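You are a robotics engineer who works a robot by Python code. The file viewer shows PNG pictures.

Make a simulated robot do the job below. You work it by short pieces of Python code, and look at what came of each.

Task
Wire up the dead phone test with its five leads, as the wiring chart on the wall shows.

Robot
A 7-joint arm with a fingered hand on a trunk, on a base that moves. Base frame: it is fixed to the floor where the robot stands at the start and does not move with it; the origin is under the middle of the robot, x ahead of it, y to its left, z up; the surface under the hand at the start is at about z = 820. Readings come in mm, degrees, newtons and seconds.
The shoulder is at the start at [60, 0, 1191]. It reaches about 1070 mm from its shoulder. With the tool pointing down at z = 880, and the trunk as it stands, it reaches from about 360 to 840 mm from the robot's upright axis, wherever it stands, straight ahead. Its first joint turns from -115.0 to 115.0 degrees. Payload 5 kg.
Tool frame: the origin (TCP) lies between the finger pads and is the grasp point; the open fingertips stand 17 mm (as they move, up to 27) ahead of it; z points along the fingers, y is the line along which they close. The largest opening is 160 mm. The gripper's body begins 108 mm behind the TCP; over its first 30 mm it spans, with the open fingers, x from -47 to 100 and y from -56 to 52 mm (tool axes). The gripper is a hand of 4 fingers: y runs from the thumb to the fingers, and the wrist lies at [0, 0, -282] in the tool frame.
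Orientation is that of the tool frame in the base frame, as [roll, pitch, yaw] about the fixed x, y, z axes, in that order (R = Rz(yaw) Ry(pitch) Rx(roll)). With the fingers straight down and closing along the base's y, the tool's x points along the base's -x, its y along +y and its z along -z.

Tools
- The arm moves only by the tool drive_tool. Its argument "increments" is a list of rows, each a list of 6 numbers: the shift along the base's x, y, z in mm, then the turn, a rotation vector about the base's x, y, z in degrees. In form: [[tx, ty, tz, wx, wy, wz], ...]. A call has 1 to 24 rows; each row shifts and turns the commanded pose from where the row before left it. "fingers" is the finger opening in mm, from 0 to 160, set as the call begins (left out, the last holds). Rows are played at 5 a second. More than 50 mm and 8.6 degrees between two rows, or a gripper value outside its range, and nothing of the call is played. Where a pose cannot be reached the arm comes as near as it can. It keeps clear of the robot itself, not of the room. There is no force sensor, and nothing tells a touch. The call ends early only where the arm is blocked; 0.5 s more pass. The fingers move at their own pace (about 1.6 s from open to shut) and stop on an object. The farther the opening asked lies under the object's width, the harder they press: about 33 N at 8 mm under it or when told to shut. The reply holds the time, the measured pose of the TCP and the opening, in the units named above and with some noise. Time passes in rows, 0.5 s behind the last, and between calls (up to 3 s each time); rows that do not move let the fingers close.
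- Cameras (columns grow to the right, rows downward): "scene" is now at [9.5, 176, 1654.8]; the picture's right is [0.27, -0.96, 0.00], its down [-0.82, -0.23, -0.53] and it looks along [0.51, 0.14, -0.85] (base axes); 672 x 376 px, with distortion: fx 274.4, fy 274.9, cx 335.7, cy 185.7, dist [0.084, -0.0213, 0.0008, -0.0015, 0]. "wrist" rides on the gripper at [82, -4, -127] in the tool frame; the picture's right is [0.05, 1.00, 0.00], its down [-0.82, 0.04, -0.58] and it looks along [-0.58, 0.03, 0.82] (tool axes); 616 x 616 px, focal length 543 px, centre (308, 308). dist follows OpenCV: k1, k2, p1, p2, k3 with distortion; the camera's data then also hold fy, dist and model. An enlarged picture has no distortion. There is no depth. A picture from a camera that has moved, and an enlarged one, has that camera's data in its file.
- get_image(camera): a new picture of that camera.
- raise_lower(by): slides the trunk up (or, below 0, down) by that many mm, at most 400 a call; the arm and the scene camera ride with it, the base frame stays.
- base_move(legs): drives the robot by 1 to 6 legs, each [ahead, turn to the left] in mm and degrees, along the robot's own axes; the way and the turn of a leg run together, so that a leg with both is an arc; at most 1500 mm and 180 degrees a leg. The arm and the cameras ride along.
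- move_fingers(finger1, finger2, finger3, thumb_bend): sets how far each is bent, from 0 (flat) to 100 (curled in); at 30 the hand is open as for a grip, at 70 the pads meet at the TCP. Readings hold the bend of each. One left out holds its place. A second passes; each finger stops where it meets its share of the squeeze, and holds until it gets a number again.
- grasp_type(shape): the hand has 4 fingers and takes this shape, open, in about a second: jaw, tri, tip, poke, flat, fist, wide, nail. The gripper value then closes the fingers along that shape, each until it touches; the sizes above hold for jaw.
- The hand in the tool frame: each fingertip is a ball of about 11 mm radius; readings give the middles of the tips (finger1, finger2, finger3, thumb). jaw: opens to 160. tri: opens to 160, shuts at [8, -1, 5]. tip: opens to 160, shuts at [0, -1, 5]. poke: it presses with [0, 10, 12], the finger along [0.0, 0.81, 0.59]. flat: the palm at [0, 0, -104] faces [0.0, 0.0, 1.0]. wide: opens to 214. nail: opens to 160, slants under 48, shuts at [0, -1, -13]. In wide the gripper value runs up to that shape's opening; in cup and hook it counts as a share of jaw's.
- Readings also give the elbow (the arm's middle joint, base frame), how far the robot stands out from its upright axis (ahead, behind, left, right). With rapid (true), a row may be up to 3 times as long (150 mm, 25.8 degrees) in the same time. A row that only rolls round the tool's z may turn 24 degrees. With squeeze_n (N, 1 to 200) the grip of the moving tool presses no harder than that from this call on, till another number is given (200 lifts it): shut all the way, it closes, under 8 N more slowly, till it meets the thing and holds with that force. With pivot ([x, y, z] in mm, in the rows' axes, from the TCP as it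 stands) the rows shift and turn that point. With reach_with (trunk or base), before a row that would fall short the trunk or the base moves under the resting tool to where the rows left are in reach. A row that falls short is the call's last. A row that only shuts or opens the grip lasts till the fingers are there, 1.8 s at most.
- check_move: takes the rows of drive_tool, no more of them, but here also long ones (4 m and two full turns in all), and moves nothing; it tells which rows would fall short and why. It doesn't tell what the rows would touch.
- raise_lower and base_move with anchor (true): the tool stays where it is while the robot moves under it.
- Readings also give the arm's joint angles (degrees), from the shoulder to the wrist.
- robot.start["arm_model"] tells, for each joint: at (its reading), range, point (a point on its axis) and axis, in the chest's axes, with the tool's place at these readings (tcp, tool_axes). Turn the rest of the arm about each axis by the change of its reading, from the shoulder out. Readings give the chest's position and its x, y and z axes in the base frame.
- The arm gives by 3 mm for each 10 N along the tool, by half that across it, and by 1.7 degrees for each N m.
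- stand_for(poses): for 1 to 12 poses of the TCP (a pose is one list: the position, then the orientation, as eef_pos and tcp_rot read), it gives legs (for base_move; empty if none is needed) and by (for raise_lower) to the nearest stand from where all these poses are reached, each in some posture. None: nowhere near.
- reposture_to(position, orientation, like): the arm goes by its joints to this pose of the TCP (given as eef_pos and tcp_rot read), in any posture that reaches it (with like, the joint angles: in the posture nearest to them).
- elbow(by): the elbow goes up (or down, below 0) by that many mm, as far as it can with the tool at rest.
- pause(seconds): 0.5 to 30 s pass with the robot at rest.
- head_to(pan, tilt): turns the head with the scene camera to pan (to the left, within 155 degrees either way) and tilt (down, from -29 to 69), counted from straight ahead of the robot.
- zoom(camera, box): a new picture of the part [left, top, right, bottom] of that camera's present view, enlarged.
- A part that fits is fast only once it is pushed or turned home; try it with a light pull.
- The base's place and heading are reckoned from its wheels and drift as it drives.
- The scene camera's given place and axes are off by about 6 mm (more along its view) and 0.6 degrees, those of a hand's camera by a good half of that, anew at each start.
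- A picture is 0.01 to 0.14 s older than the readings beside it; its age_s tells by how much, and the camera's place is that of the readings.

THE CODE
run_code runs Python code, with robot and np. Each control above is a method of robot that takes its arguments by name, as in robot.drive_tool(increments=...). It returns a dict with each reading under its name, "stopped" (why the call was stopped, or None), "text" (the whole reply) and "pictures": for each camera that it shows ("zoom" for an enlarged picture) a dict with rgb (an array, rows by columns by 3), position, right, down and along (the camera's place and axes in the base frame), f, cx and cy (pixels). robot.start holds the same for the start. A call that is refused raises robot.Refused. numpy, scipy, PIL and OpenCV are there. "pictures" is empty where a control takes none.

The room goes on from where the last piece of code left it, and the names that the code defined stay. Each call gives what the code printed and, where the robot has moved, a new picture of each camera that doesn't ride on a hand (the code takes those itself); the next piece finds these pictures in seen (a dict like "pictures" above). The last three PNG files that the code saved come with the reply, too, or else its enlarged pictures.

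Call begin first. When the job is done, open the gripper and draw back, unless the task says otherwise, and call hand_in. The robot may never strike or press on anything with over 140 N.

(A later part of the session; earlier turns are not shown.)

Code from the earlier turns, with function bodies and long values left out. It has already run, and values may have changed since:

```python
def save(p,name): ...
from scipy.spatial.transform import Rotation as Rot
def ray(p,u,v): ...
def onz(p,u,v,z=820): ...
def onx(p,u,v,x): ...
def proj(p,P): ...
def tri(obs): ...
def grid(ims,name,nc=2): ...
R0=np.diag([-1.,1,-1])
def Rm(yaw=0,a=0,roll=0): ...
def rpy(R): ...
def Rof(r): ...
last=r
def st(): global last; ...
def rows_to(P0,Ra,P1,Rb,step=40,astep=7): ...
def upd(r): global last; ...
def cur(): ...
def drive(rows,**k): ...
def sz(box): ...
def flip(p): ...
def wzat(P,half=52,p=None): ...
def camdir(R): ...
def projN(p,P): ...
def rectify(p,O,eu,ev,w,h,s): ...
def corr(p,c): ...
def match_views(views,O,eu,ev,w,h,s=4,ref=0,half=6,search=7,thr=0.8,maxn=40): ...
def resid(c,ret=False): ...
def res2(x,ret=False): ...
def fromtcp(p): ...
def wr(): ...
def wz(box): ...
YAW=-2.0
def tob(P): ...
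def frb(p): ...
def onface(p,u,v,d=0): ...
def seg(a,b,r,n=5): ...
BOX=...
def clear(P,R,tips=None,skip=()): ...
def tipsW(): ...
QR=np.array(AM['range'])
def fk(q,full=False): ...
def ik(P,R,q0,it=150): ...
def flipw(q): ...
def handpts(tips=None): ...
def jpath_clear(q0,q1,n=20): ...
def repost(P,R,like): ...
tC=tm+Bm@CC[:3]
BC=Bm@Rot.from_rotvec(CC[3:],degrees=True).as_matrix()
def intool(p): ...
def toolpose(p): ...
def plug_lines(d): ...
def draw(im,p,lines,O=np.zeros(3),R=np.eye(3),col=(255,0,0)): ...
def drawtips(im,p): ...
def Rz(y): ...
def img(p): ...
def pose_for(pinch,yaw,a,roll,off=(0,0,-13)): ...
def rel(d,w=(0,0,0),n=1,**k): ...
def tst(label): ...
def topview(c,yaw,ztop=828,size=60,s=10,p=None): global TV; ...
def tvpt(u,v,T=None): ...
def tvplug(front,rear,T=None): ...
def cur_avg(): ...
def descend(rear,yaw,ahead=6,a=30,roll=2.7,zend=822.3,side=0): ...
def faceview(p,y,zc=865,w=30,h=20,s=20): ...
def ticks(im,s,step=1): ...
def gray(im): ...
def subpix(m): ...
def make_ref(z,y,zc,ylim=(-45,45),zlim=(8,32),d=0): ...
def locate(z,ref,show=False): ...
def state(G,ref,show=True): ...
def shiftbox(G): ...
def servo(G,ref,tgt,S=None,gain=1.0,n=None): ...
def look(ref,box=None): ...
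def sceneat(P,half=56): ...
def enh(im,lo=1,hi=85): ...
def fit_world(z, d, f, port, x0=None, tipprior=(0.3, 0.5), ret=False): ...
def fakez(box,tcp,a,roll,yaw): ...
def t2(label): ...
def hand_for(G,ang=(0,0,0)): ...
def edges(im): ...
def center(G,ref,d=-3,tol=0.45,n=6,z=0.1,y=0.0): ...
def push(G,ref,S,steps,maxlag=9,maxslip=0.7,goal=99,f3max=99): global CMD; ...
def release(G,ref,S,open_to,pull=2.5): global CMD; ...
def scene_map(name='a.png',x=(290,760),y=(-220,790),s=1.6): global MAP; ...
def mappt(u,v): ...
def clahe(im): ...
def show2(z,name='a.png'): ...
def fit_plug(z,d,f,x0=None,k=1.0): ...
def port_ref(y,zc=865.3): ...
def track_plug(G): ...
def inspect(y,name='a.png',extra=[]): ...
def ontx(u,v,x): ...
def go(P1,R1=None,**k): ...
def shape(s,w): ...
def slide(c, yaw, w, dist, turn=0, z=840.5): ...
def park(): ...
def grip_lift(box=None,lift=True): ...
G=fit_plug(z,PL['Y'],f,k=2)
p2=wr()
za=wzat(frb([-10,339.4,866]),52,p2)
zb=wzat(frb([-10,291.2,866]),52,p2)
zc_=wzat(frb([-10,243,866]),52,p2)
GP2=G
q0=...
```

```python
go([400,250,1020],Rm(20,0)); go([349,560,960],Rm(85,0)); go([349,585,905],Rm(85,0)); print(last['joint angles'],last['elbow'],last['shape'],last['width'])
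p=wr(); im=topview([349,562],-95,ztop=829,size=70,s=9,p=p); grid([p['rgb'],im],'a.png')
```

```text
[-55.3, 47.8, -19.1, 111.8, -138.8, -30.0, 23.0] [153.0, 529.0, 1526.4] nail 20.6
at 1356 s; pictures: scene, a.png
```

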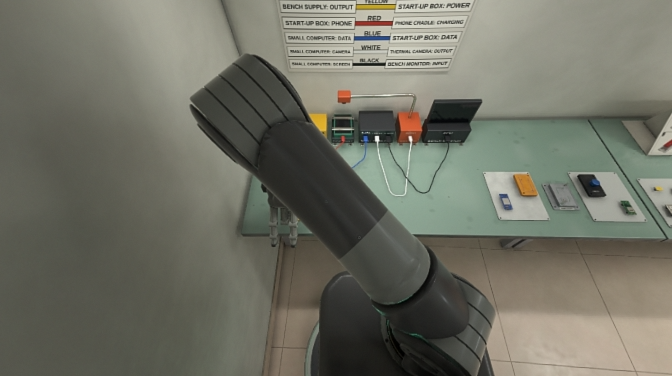

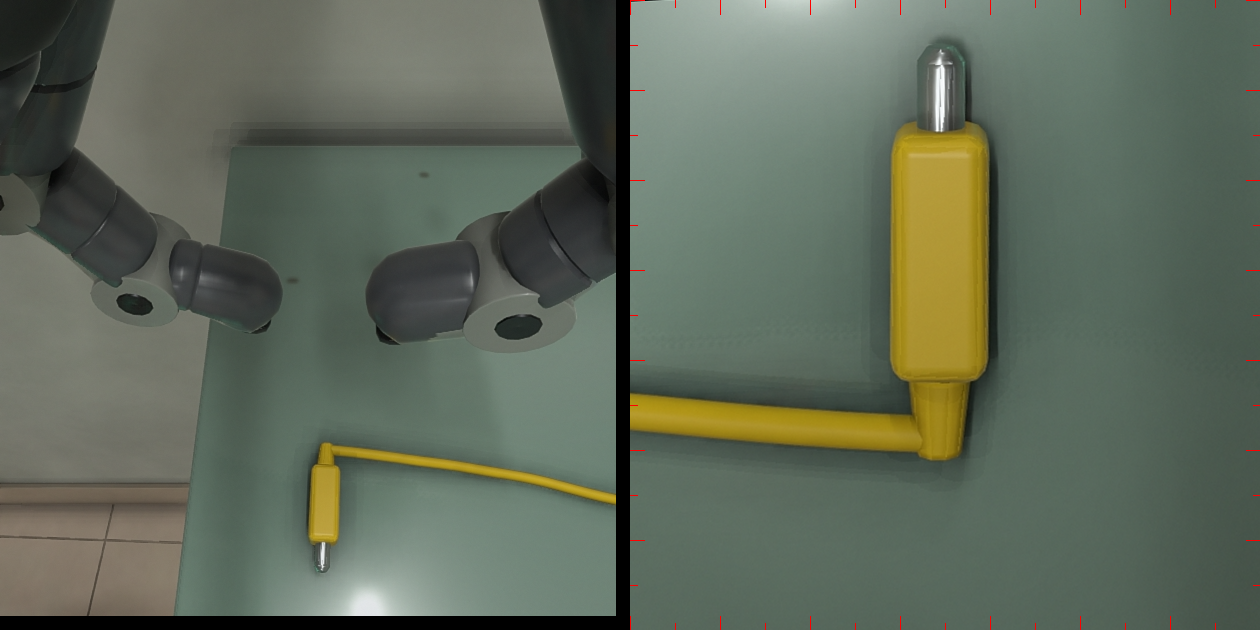

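```python
rear,yw=tvplug((310,125),(309,381))
descend(rear,yw+180,ahead=-15,a=0,roll=-1,zend=827,side=2)
z=wz([230,240,410,420]); grid([z['rgb'],wr()['rgb']],'a.png')
```

```text
rear [350.3  569.25 829.  ] yaw -95.2 len 28.4
cam [344.57 554.62 834.34] tcp [346.  555.4 834.1]
down [349.1 553.8 827.3] rot err [ 0.1   0.1  -0.28] [840.2  839.07 839.8  842.37] [-47.9, 56.2, -12.8, 111.6, -135.7, -18.1, 11.0]
at 1360 s; pictures: scene, a.png
```

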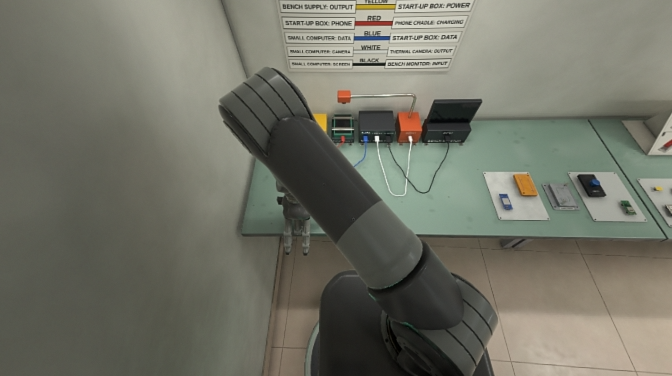

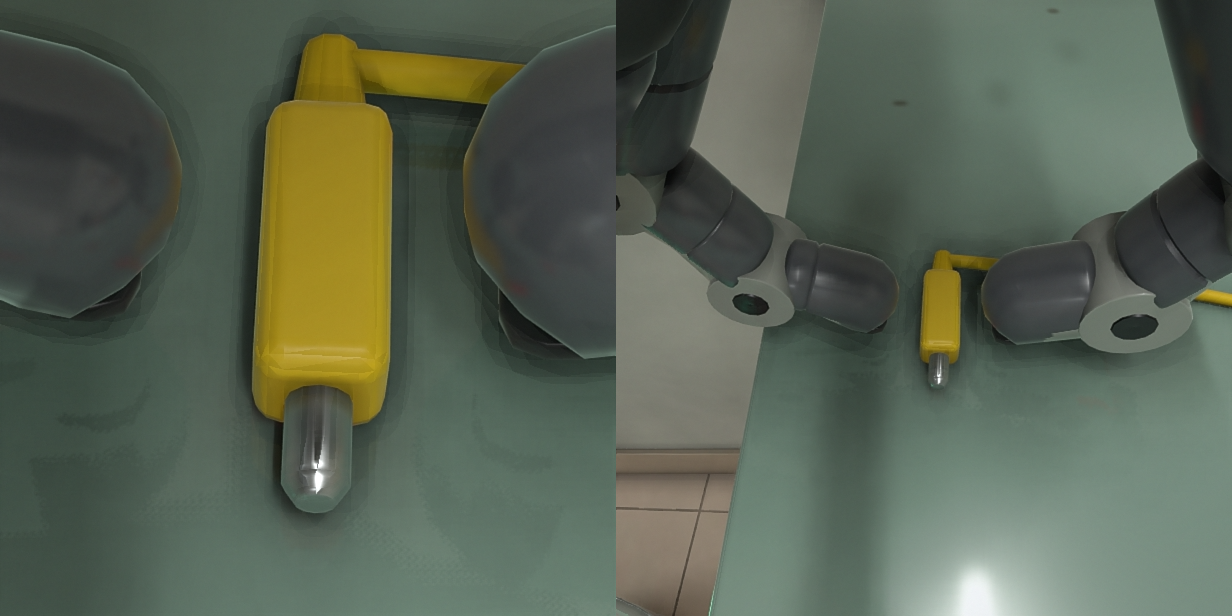

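```python
rel([0,0,-5.3],n=2); print(cur()[0])
ims=[wz([230,240,410,420])['rgb']]
drive([[0]*6],fingers=0,squeeze_n=6); upd(robot.pause(seconds=1)); print('6N',last['width'],cur()[0]); ims.append(wz([230,240,410,420])['rgb'])
drive([[0]*6]*3,squeeze_n=15); upd(robot.pause(seconds=1)); print('15N',last['width'],cur()[0]); ims.append(wz([230,240,410,420])['rgb'])
rel([0,0,10],n=2); ims.append(wz([230,240,410,420])['rgb']); print(last['width'],tipsW())
grid(ims,'a.png')
```

```text
[348.  553.8 821.1]
6N 6.0 [348.  554.  821.5]
15N 5.0 [348.  554.  821.4]
4.6 [[241.97 534.82 829.12]
 [337.21 554.81 843.23]
 [256.97 593.84 824.06]
 [364.68 553.57 845.95]]
at 1366 s; pictures: scene, a.png
```

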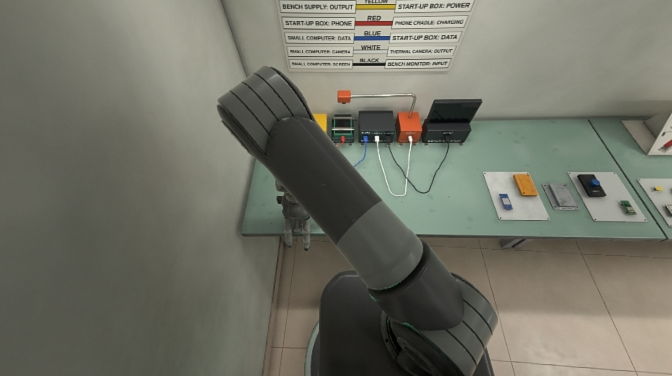

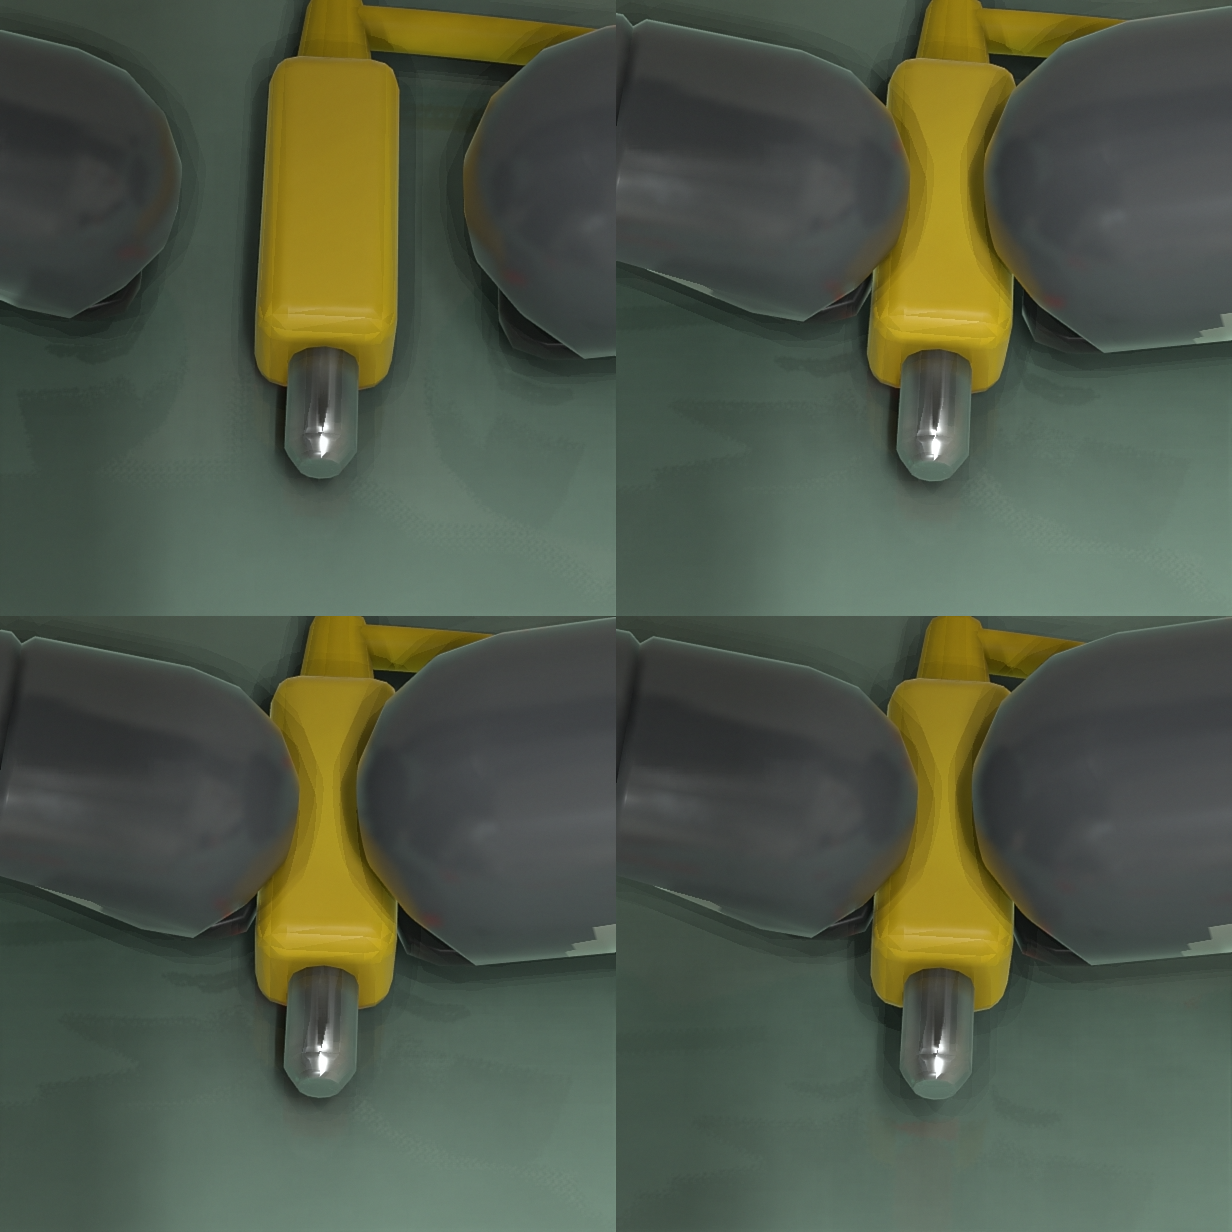

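```python
upd(robot.move_fingers(finger1=0,finger3=0)); rel([0,0,10],n=2)
go([345,450,841.5],Rm(57,0,-1),step=12,astep=4,skip=('table',)); print(tipsW(),last['joint angles'])
p=wr(); z=wz([230,240,410,420]); grid([p['rgb'],z['rgb']],'a.png')
```

```text
[[232.66 486.92 845.98]
 [336.54 455.34 852.85]
 [262.   539.17 848.4 ]
 [359.57 441.15 855.67]] [-35.1, 51.6, -10.5, 122.0, -127.2, -10.8, 13.5]
at 1369 s; pictures: scene, a.png
```

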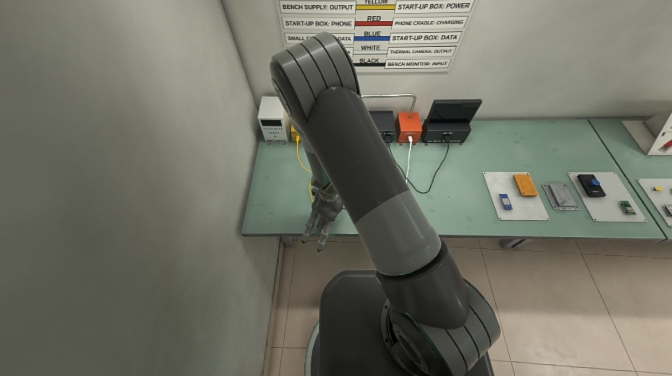

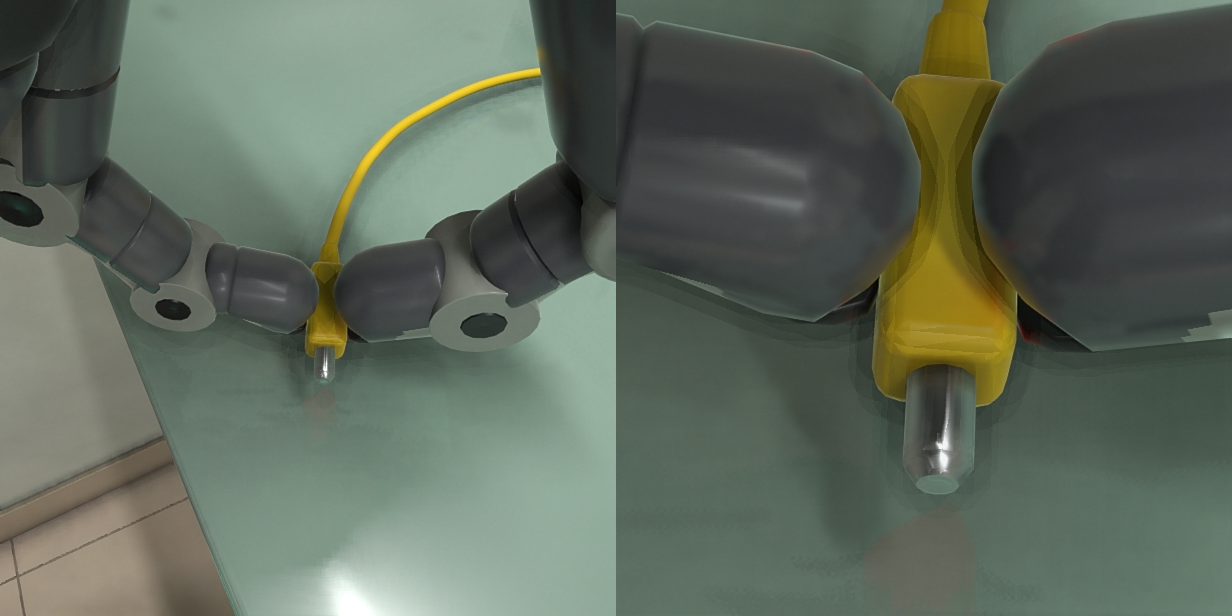

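```python
P,R=cur(); rel([0,0,823.0-P[2]],n=4); i1=wz([230,240,410,420])['rgb']; print(cur()[0])
drive([[0]*6]*3,fingers=21); i2=wz([230,240,410,420])['rgb']; rel([0,0,40],n=3)
drive([[0]*6]*1,squeeze_n=200)
go([350,462,880],Rm(57,-37,-1)); print(last['joint angles'],last['elbow'],clear(*cur(),skip=('table',)))
p=wr(); im=topview([345,450],-123,ztop=829,size=70,s=8.8,p=p); grid([i1,i2,p['rgb'],im[:616,:616]],'a.png')
```

```text
[345.2 449.1 824.5]
[-60.7, 70.0, -34.9, 90.3, -138.1, -75.0, 73.6] [170.1, 591.0, 1395.5] (np.float64(117.9), 'left', [0.0, 0.0, -282.0])
Traceback (most recent call last):
  File "code221", line 5, in <module>
    p=wr(); im=topview([345,450],-123,ztop=829,size=70,s=8.8,p=p); grid([i1,i2,p['rgb'],im[:616,:616]],'a.png')
               ~~~~~~~^^^^^^^^^^^^^^^^^^^^^^^^^^^^^^^^^^^^^^^^^^^
  File "code47", line 8, in topview
    for k in range(0,n+1,5*s):
             ~~~~~^^^^^^^^^^^
TypeError: 'float' object cannot be interpreted as an integer
at 1375 s; pictures: scene, 2814_zoom.png, 2816_zoom.png, 2822_zoom.png
```

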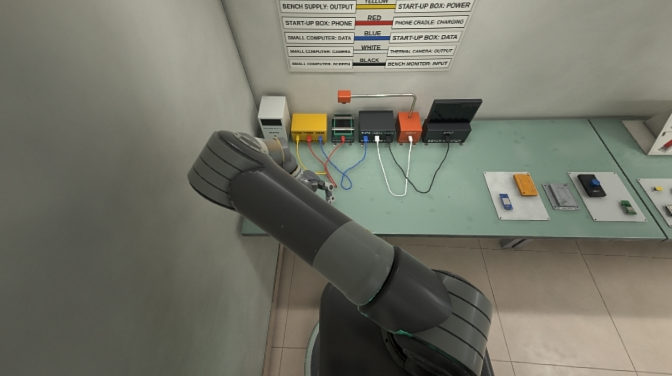

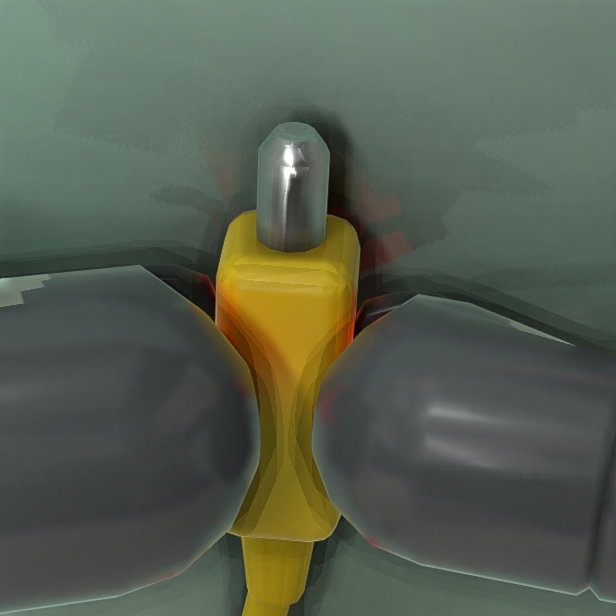

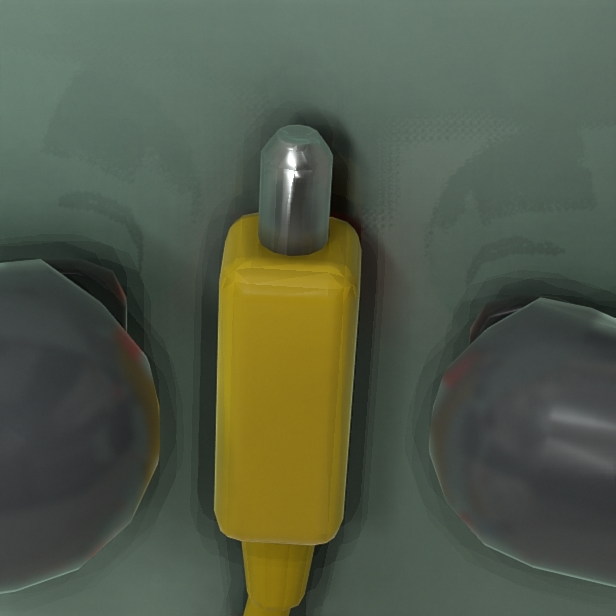

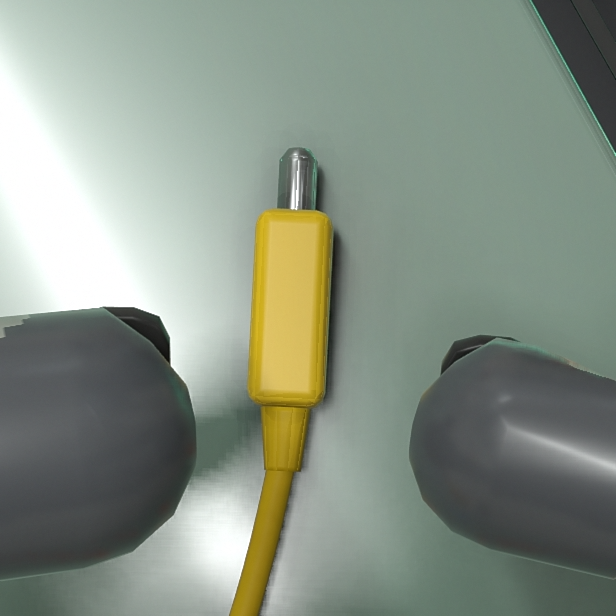

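```python
p=wr(); im=topview([345,450],-123,ztop=829,size=60,s=10,p=p); grid([im],'a.png',1); print(cur())
```

```text
(array([352.1, 461.6, 880. ]), array([[-0.44, -0.84, -0.31],
       [-0.66,  0.54, -0.52],
       [ 0.6 , -0.02, -0.8 ]]))
at 1375 s; pictures: a.png
```

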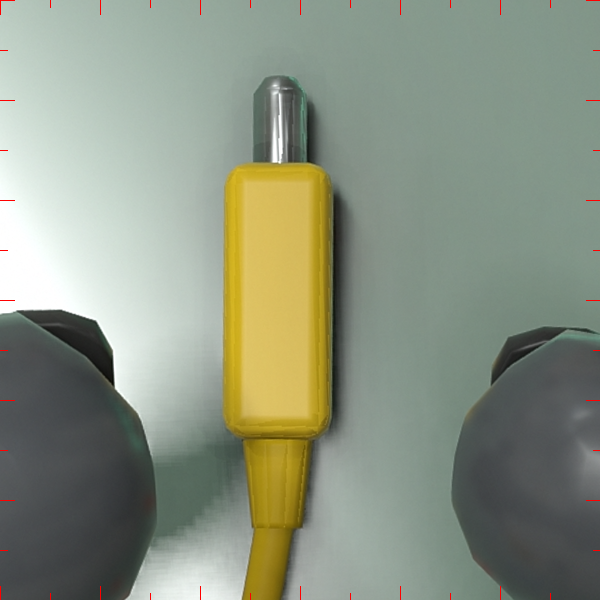

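```python
rear,yw=tvplug((279,163),(277.5,439))
descend(rear,yw+180,ahead=-5,a=-36,roll=-1,zend=829.5,side=2)
BF=[240,260,400,420]
z=wz(BF); z0_=z; grid([z['rgb'],clahe(img(z))],'a.png'); print(toolpose(z)[0])
```

```text
rear [354.46 460.43 829.  ] yaw -123.3 len 27.6
cam [348.68 456.4  833.63] tcp [348.6 457.5 834.9]
down [351.5 459.5 830.2] rot err [ 0.03 -0.19 -0.08] [858.2  839.69 823.16 842.66] [-58.6, 75.3, -32.7, 87.4, -137.5, -70.5, 72.4]
[349.31 459.29 830.61]
at 1378 s; pictures: scene, a.png
```

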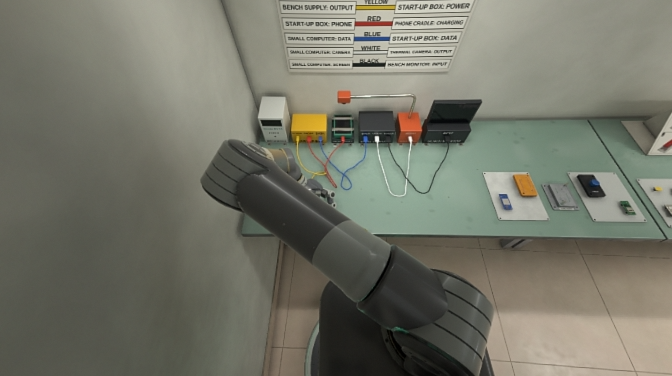

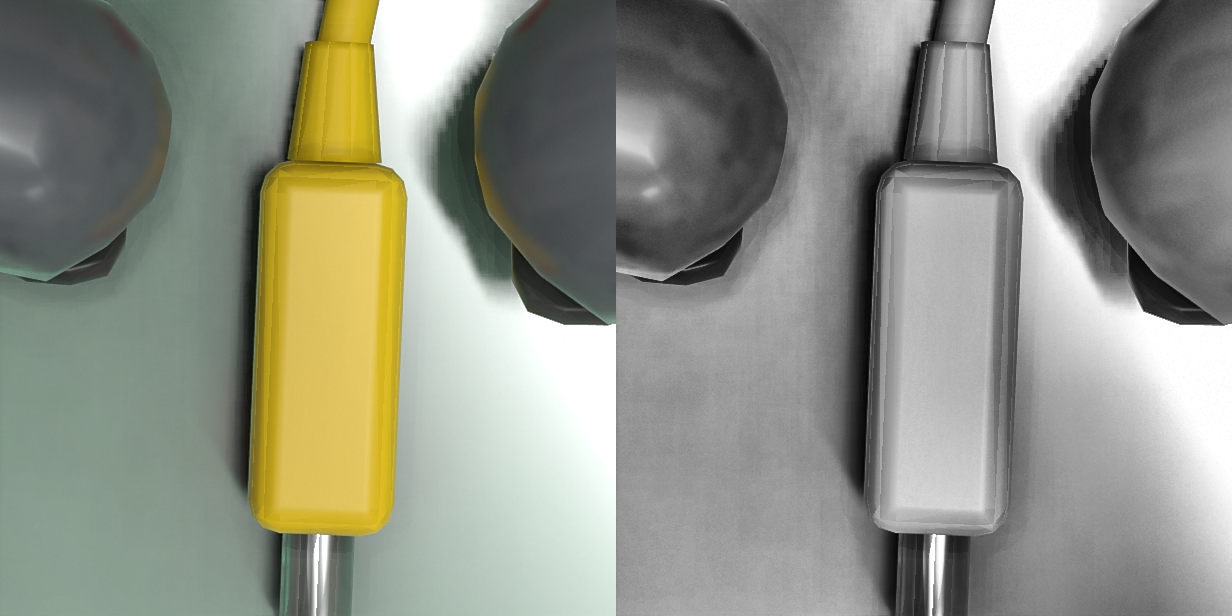

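```python
BP=[254,294,398,438]
ims=[]
for dz in (-2.2,-1.5):
    rel([0,0,dz]); z=wz(BF); ims.append(z['rgb']); print(cur()[0],toolpose(z)[0],last['fingertips'][1],last['fingertips'][3])
grid(ims,'a.png')
```

```text
[351.2 458.8 827.1] [349.7  458.8  828.01] [-0.1, 20.5, -12.2] [0.8, -23.3, -14.3]
[351.  457.7 825.8] [350.65 457.64 825.91] [-0.1, 20.5, -12.2] [0.8, -23.3, -14.3]
at 1380 s; pictures: scene, a.png
```

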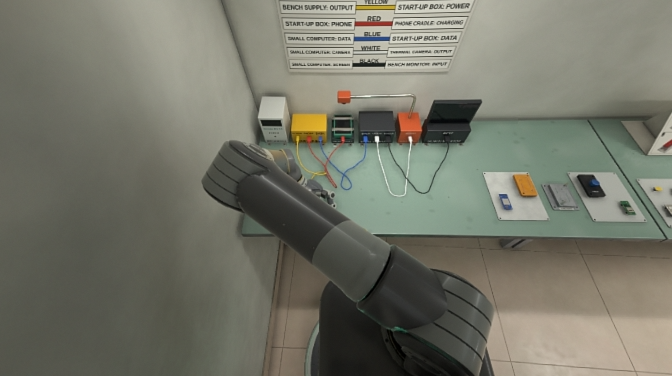

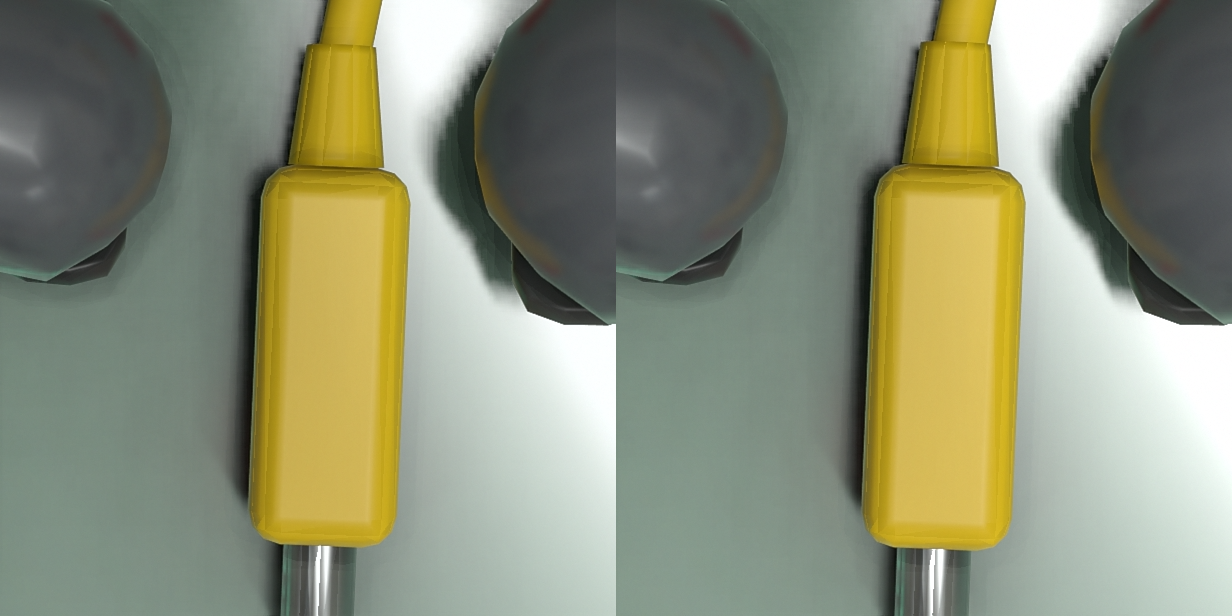

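```python
zt0=wz(BP)
drive([[0]*6],fingers=0,squeeze_n=6); upd(robot.pause(seconds=1)); w0=last['width']; print('6N',w0,cur()[0]); zt1=wz(BP)
drive([[0]*6]*3,squeeze_n=200); upd(robot.pause(seconds=1.5)); print('full',last['width'],cur()[0]); zt2=wz(BP)
print(tipsW())
grid([zt0['rgb'],zt1['rgb'],zt2['rgb']],'a.png',3)
```

```text
6N 4.9 [351.1 459.2 826.9]
full 2.7 [350.  458.8 826.1]
[[250.03 494.57 842.01]
 [345.22 471.1  835.7 ]
 [275.65 538.33 808.76]
 [367.61 456.96 837.86]]
at 1385 s; pictures: scene, a.png
```

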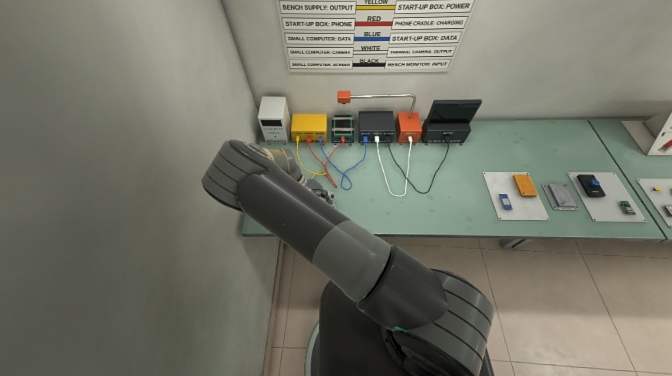

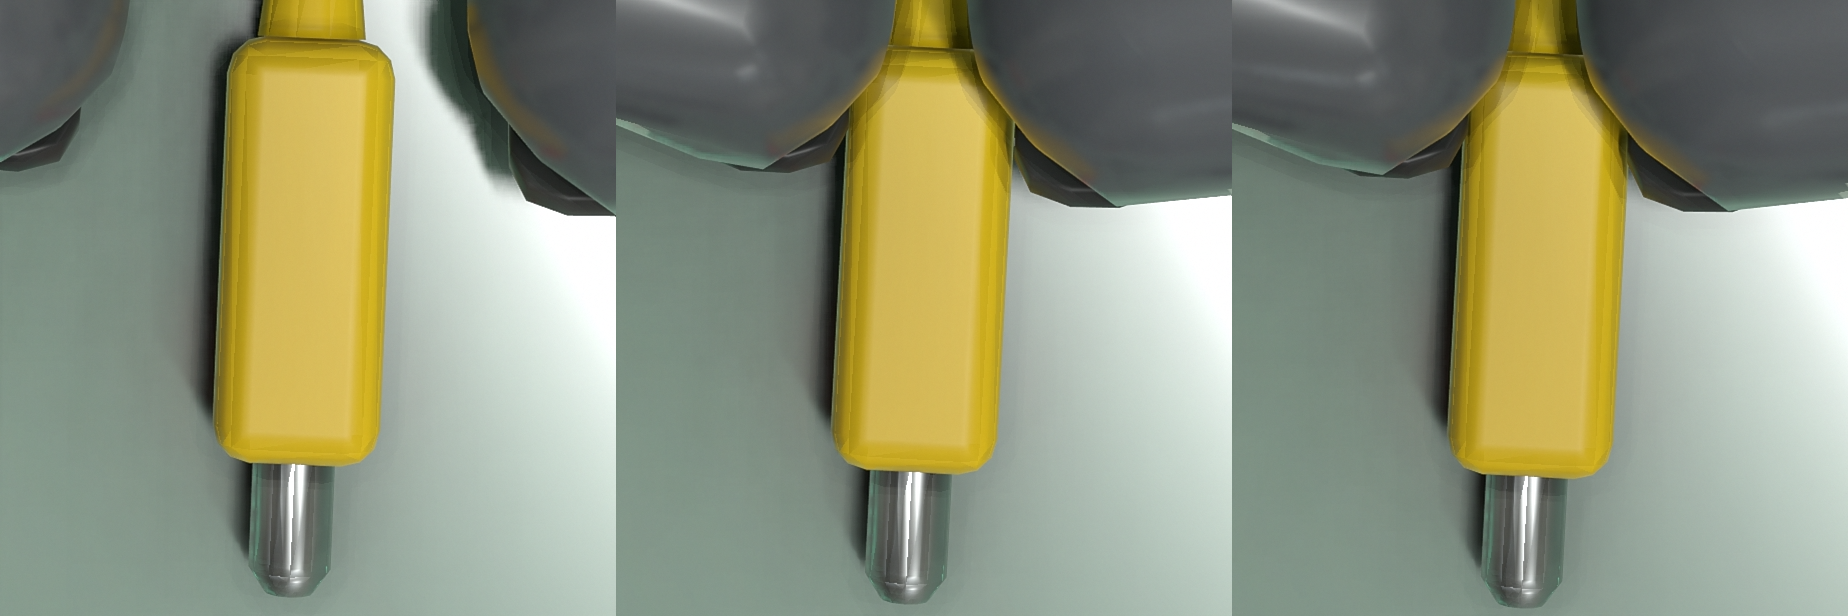

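```python
z=zt2; P,R=toolpose(z)
rr=onz(z,1545-1232,55,829); ff=onz(z,1530-1232,476,829); tp=onz(z,1524-1232,607,825.5)
ax=(ff-rr)/np.linalg.norm(ff-rr); print('len',np.linalg.norm(ff-rr),'barrel',(tp-ff)@ax,'TCP ahead of rear',(P-rr)@ax,'TCP z',P[2])
print('rear in tool',R.T@(rr-[0,0,3.5]-P),'tip in tool',R.T@(tp-P),'axis',R.T@ax)
print('P2: TCP ahead', (-(GP2['O']+GP2['R']@[-28,0,0]))@GP2['R'][:,0])
zz=wz([262,262,386,386]); grid([zz['rgb'],clahe(img(zz))],'a.png')
```

```text
len 27.50936957610394 barrel 9.452102883395064 TCP ahead of rear 3.399309301814207 TCP z 826.5101564353776
rear in tool [-3.38 -2.05 -1.15] tip in tool [26.64 -2.33 20.42] axis [ 0.81 -0.01  0.58]
P2: TCP ahead 4.032559720980287
at 1385 s; pictures: a.png
```

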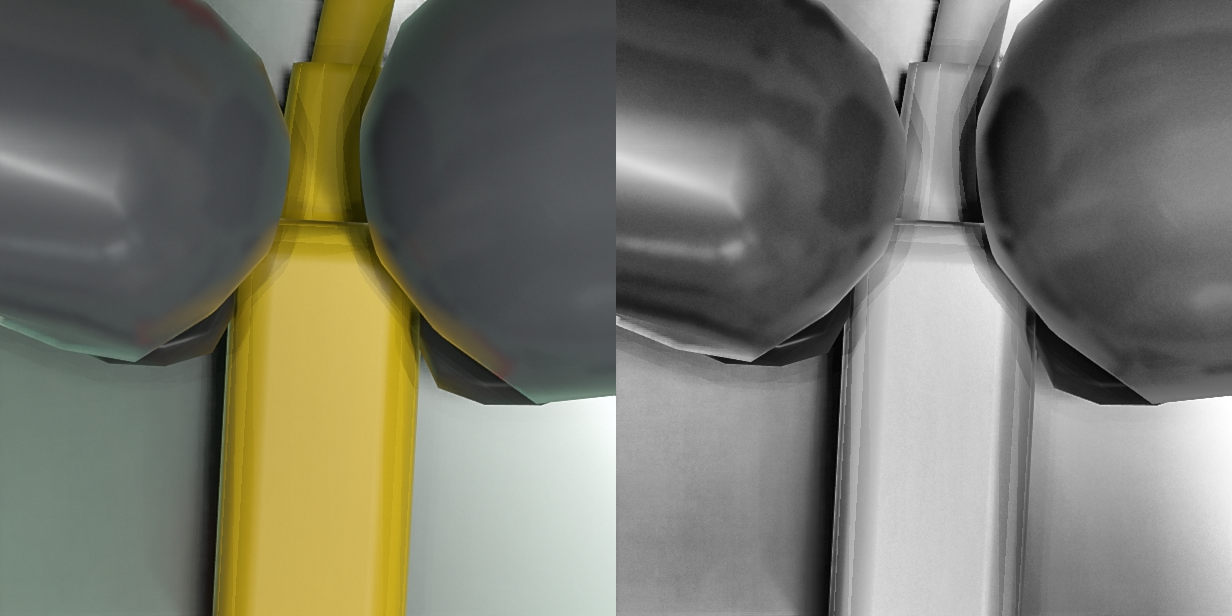

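```python
drive([[0]*6]*3,fingers=16); rel(np.r_[ax[:2]*1.7,0]); zt0=wz(BP)
drive([[0]*6],fingers=0,squeeze_n=6); upd(robot.pause(seconds=1)); w0=last['width']; print('6N',w0,cur()[0])
drive([[0]*6]*3,squeeze_n=200); upd(robot.pause(seconds=1.5)); print('full',last['width'],cur()[0]); zt1=wz(BP)
upd(robot.move_fingers(finger1=0,finger3=0)); upd(robot.pause(seconds=0.5)); zt2=wz(BP); print(last['fingertips'])
grid([zt0['rgb'],zt1['rgb'],zt2['rgb']],'a.png',3)
```

```text
6N 5.1 [349.  457.8 827.3]
full 1.4 [350.6 458.5 828.2]
[[29.7, 125.5, -15.9], [0.0, 11.2, -11.3], [-29.5, 126.0, -15.5], [0.1, -15.3, -14.6]]
at 1393 s; pictures: scene, a.png
```

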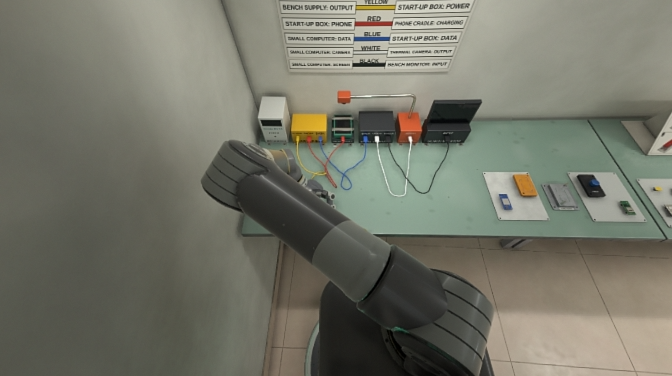

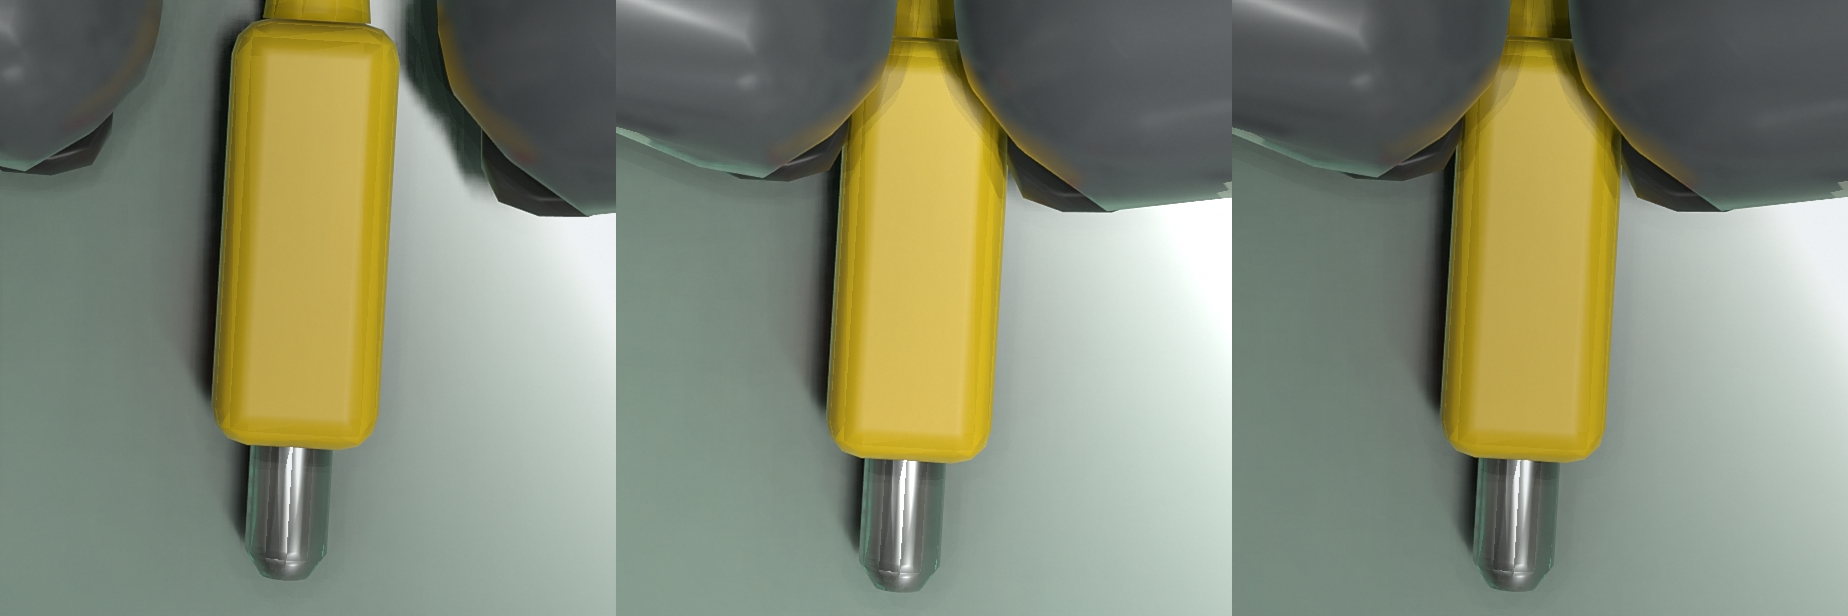

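```python
rel([0,0,6],n=2); za=wz(BP); rel([0,0,30],n=4); upd(robot.move_fingers(finger1=0,finger3=0)); zb=wz(BP); upd(robot.pause(seconds=3)); zc_=wz(BP); print(last['width'],last['fingertips'],cur()[0])
grid([za['rgb'],zb['rgb'],zc_['rgb']],'a.png',3)
```

```text
129.5 [[29.7, 125.5, -15.9], [0.0, 11.2, -11.3], [-29.5, 126.0, -15.5], [0.1, -15.3, -14.6]] [349.7 456.3 861.3]
at 1399 s; pictures: scene, a.png
```

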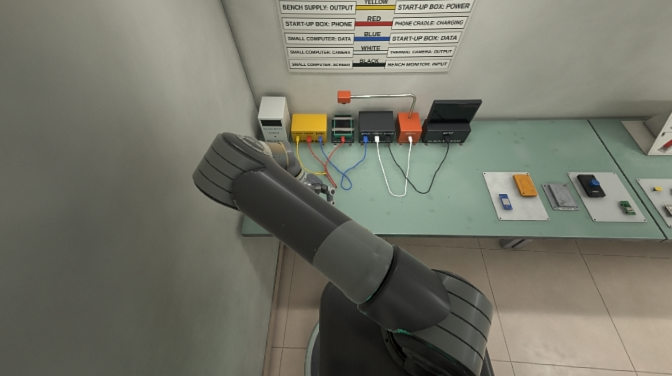

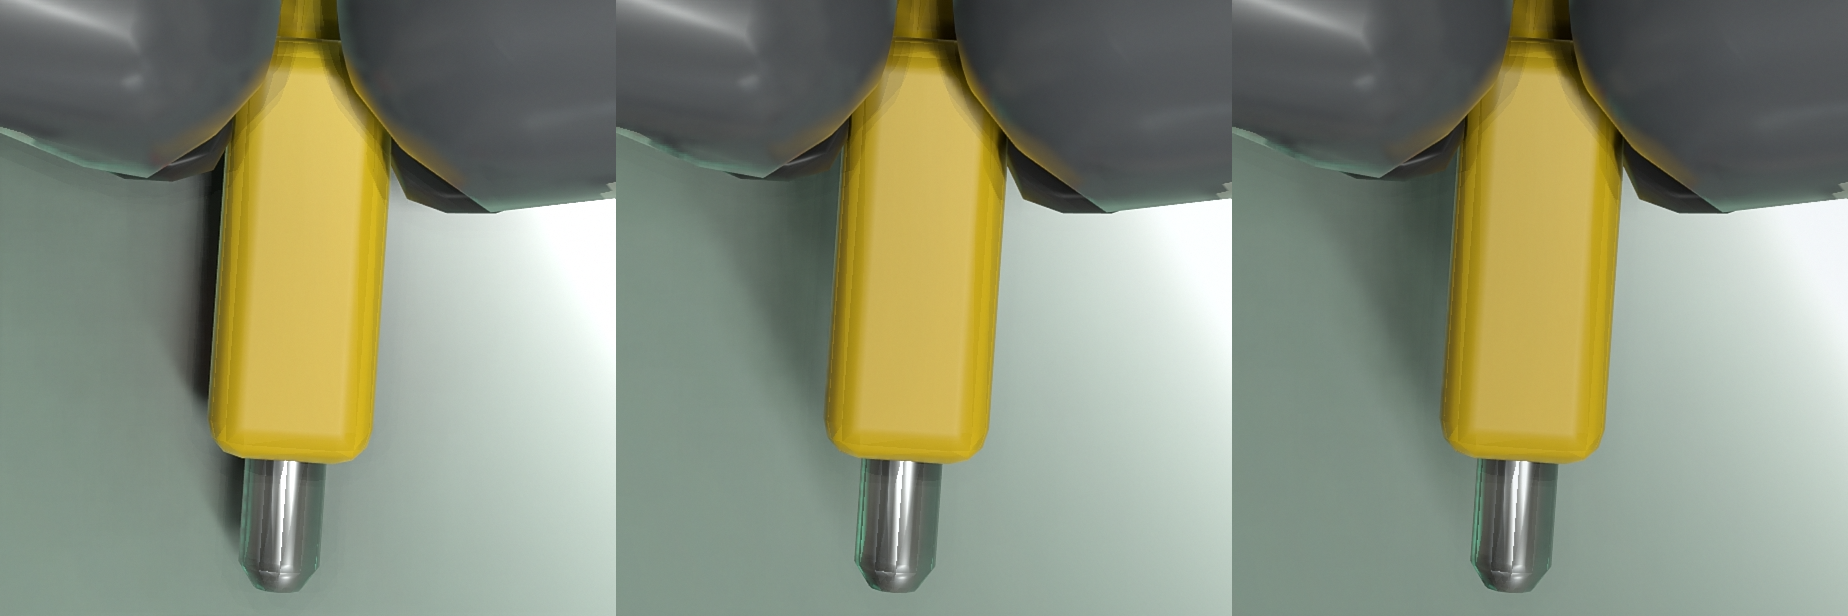

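```python
def plug_tool(z,rear,front,tip,Rt=None):
    # plug axis level with the bench as at the pick; depth from the known body length 27.5
    q=intool(z); up=Rm(0,-36,-1).T@[0,0,1] if Rt is None else Rt.T@[0,0,1]
    def hit(uv,h):
        o,d=ray(q,*uv); return o+d*(h-o@up)/(d@up)
    hs=np.linspace(-6,10,321); L=[np.linalg.norm(hit(front,h)-hit(rear,h)) for h in hs]; h=hs[np.argmin(np.abs(np.array(L)-27.51))]
    r,f,t=hit(rear,h),hit(front,h),hit(tip,h-3.5); ax=(f-r)/np.linalg.norm(f-r)
    Rp=np.array([ax,np.cross(up,ax),up]).T
    print('h',h-3.5,'rear',r-3.5*up,'tip',t,'ax',ax,'barrel',(t-f)@ax)
    return dict(O=f-3.5*up,R=Rp,tip=t,z=z,up=up)
G=plug_tool(zc_,(1540-1232,41),(1521-1232,461),(1513-1232,592),toolpose(zt2)[1])
go([400,465,935],Rm(115,-36,-1),step=15,astep=5); print(last['joint angles'],last['elbow'])
p=wr(); z=wz(BP); grid([p['rgb'],z['rgb']],'a.png')
```

```text
h -1.25 rear [-4.25 -1.67 -1.49] tip [25.73 -1.56 20.14] ax [0.81 0.   0.59] barrel 9.46402778275572
[-86.7, 69.1, -53.6, 110.4, -139.9, -41.5, 10.1] [22.0, 650.4, 1414.0]
at 1402 s; pictures: scene, a.png
```

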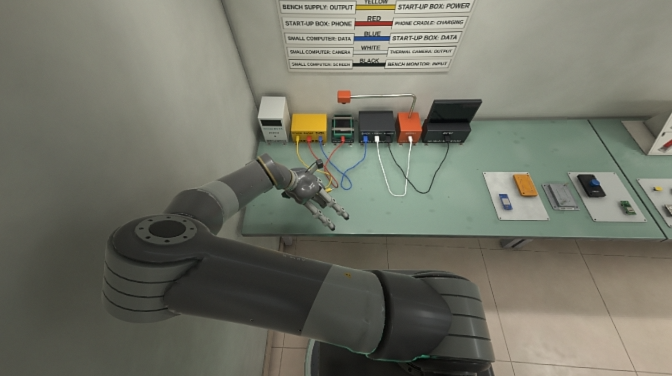

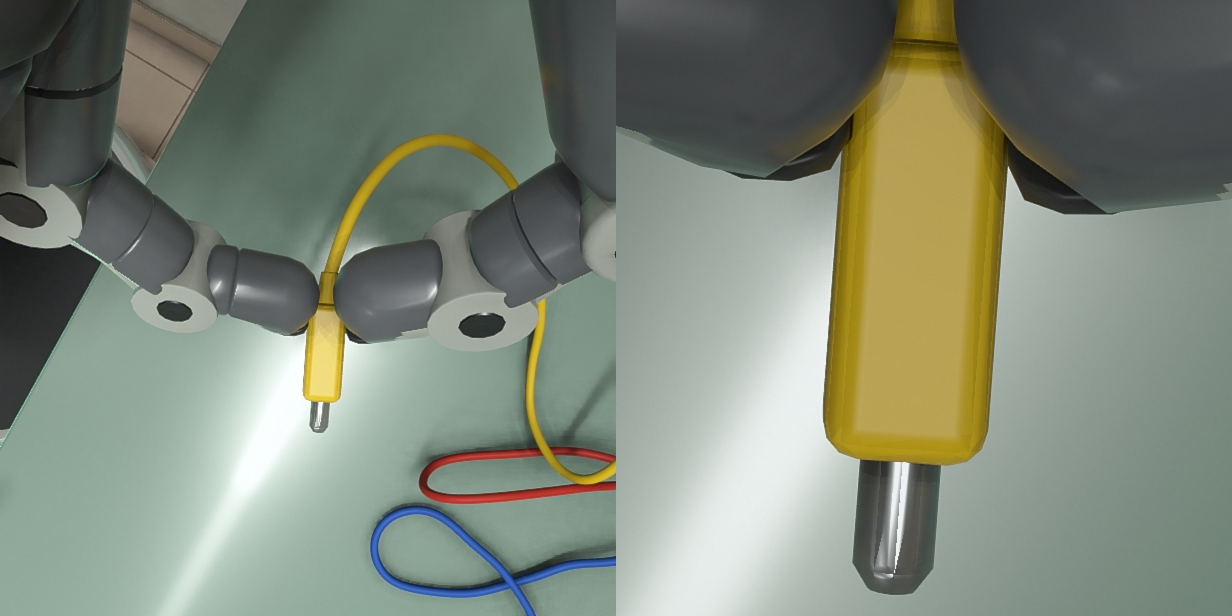

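```python
def gostep(P1,R1,n,ylim=665):
    P0,Ra=cur(); w=Rot.from_matrix(R1@Ra.T).as_rotvec()
    for t in np.linspace(0,1,n+1)[1:]:
        go(P0+(np.array(P1)-P0)*t,Rot.from_rotvec(w*t).as_matrix()@Ra,step=15,astep=5); print(cur()[0],last['joint angles'],last['elbow'])
        if last['elbow'][1]>ylim: print('elbow limit'); return False
    return True
ok=gostep([470,480,950],Rm(150,-36,-1),3)
if ok: ok=gostep([540,560,950],Rm(177,-36,-1),3)
p=wr(); z=wz(BP); grid([p['rgb'],z['rgb']],'a.png')
```

```text
[423.9 471.1 941.8] [-87.4, 68.0, -54.1, 113.4, -140.2, -31.3, -5.4] [17.8, 647.1, 1420.2]
[446.8 474.3 943.4] [-84.3, 64.7, -51.6, 115.6, -140.9, -20.3, -22.3] [35.6, 636.0, 1437.7]
[470.1 480.9 950.8] [-79.4, 59.7, -47.6, 117.6, -145.1, -8.9, -37.2] [59.6, 617.8, 1464.7]
[492.9 508.4 949.7] [-74.8, 57.4, -43.2, 115.8, -144.1, -2.5, -51.7] [83.6, 604.1, 1478.6]
[517.5 531.8 950.5] [-67.1, 54.2, -36.4, 113.1, -151.3, 2.1, -59.7] [117.5, 579.6, 1493.8]
[539.2 560.3 950.2] [-61.2, 53.2, -30.7, 109.7, -157.8, 5.4, -65.6] [144.6, 561.2, 1500.9]
at 1409 s; pictures: scene, a.png
```

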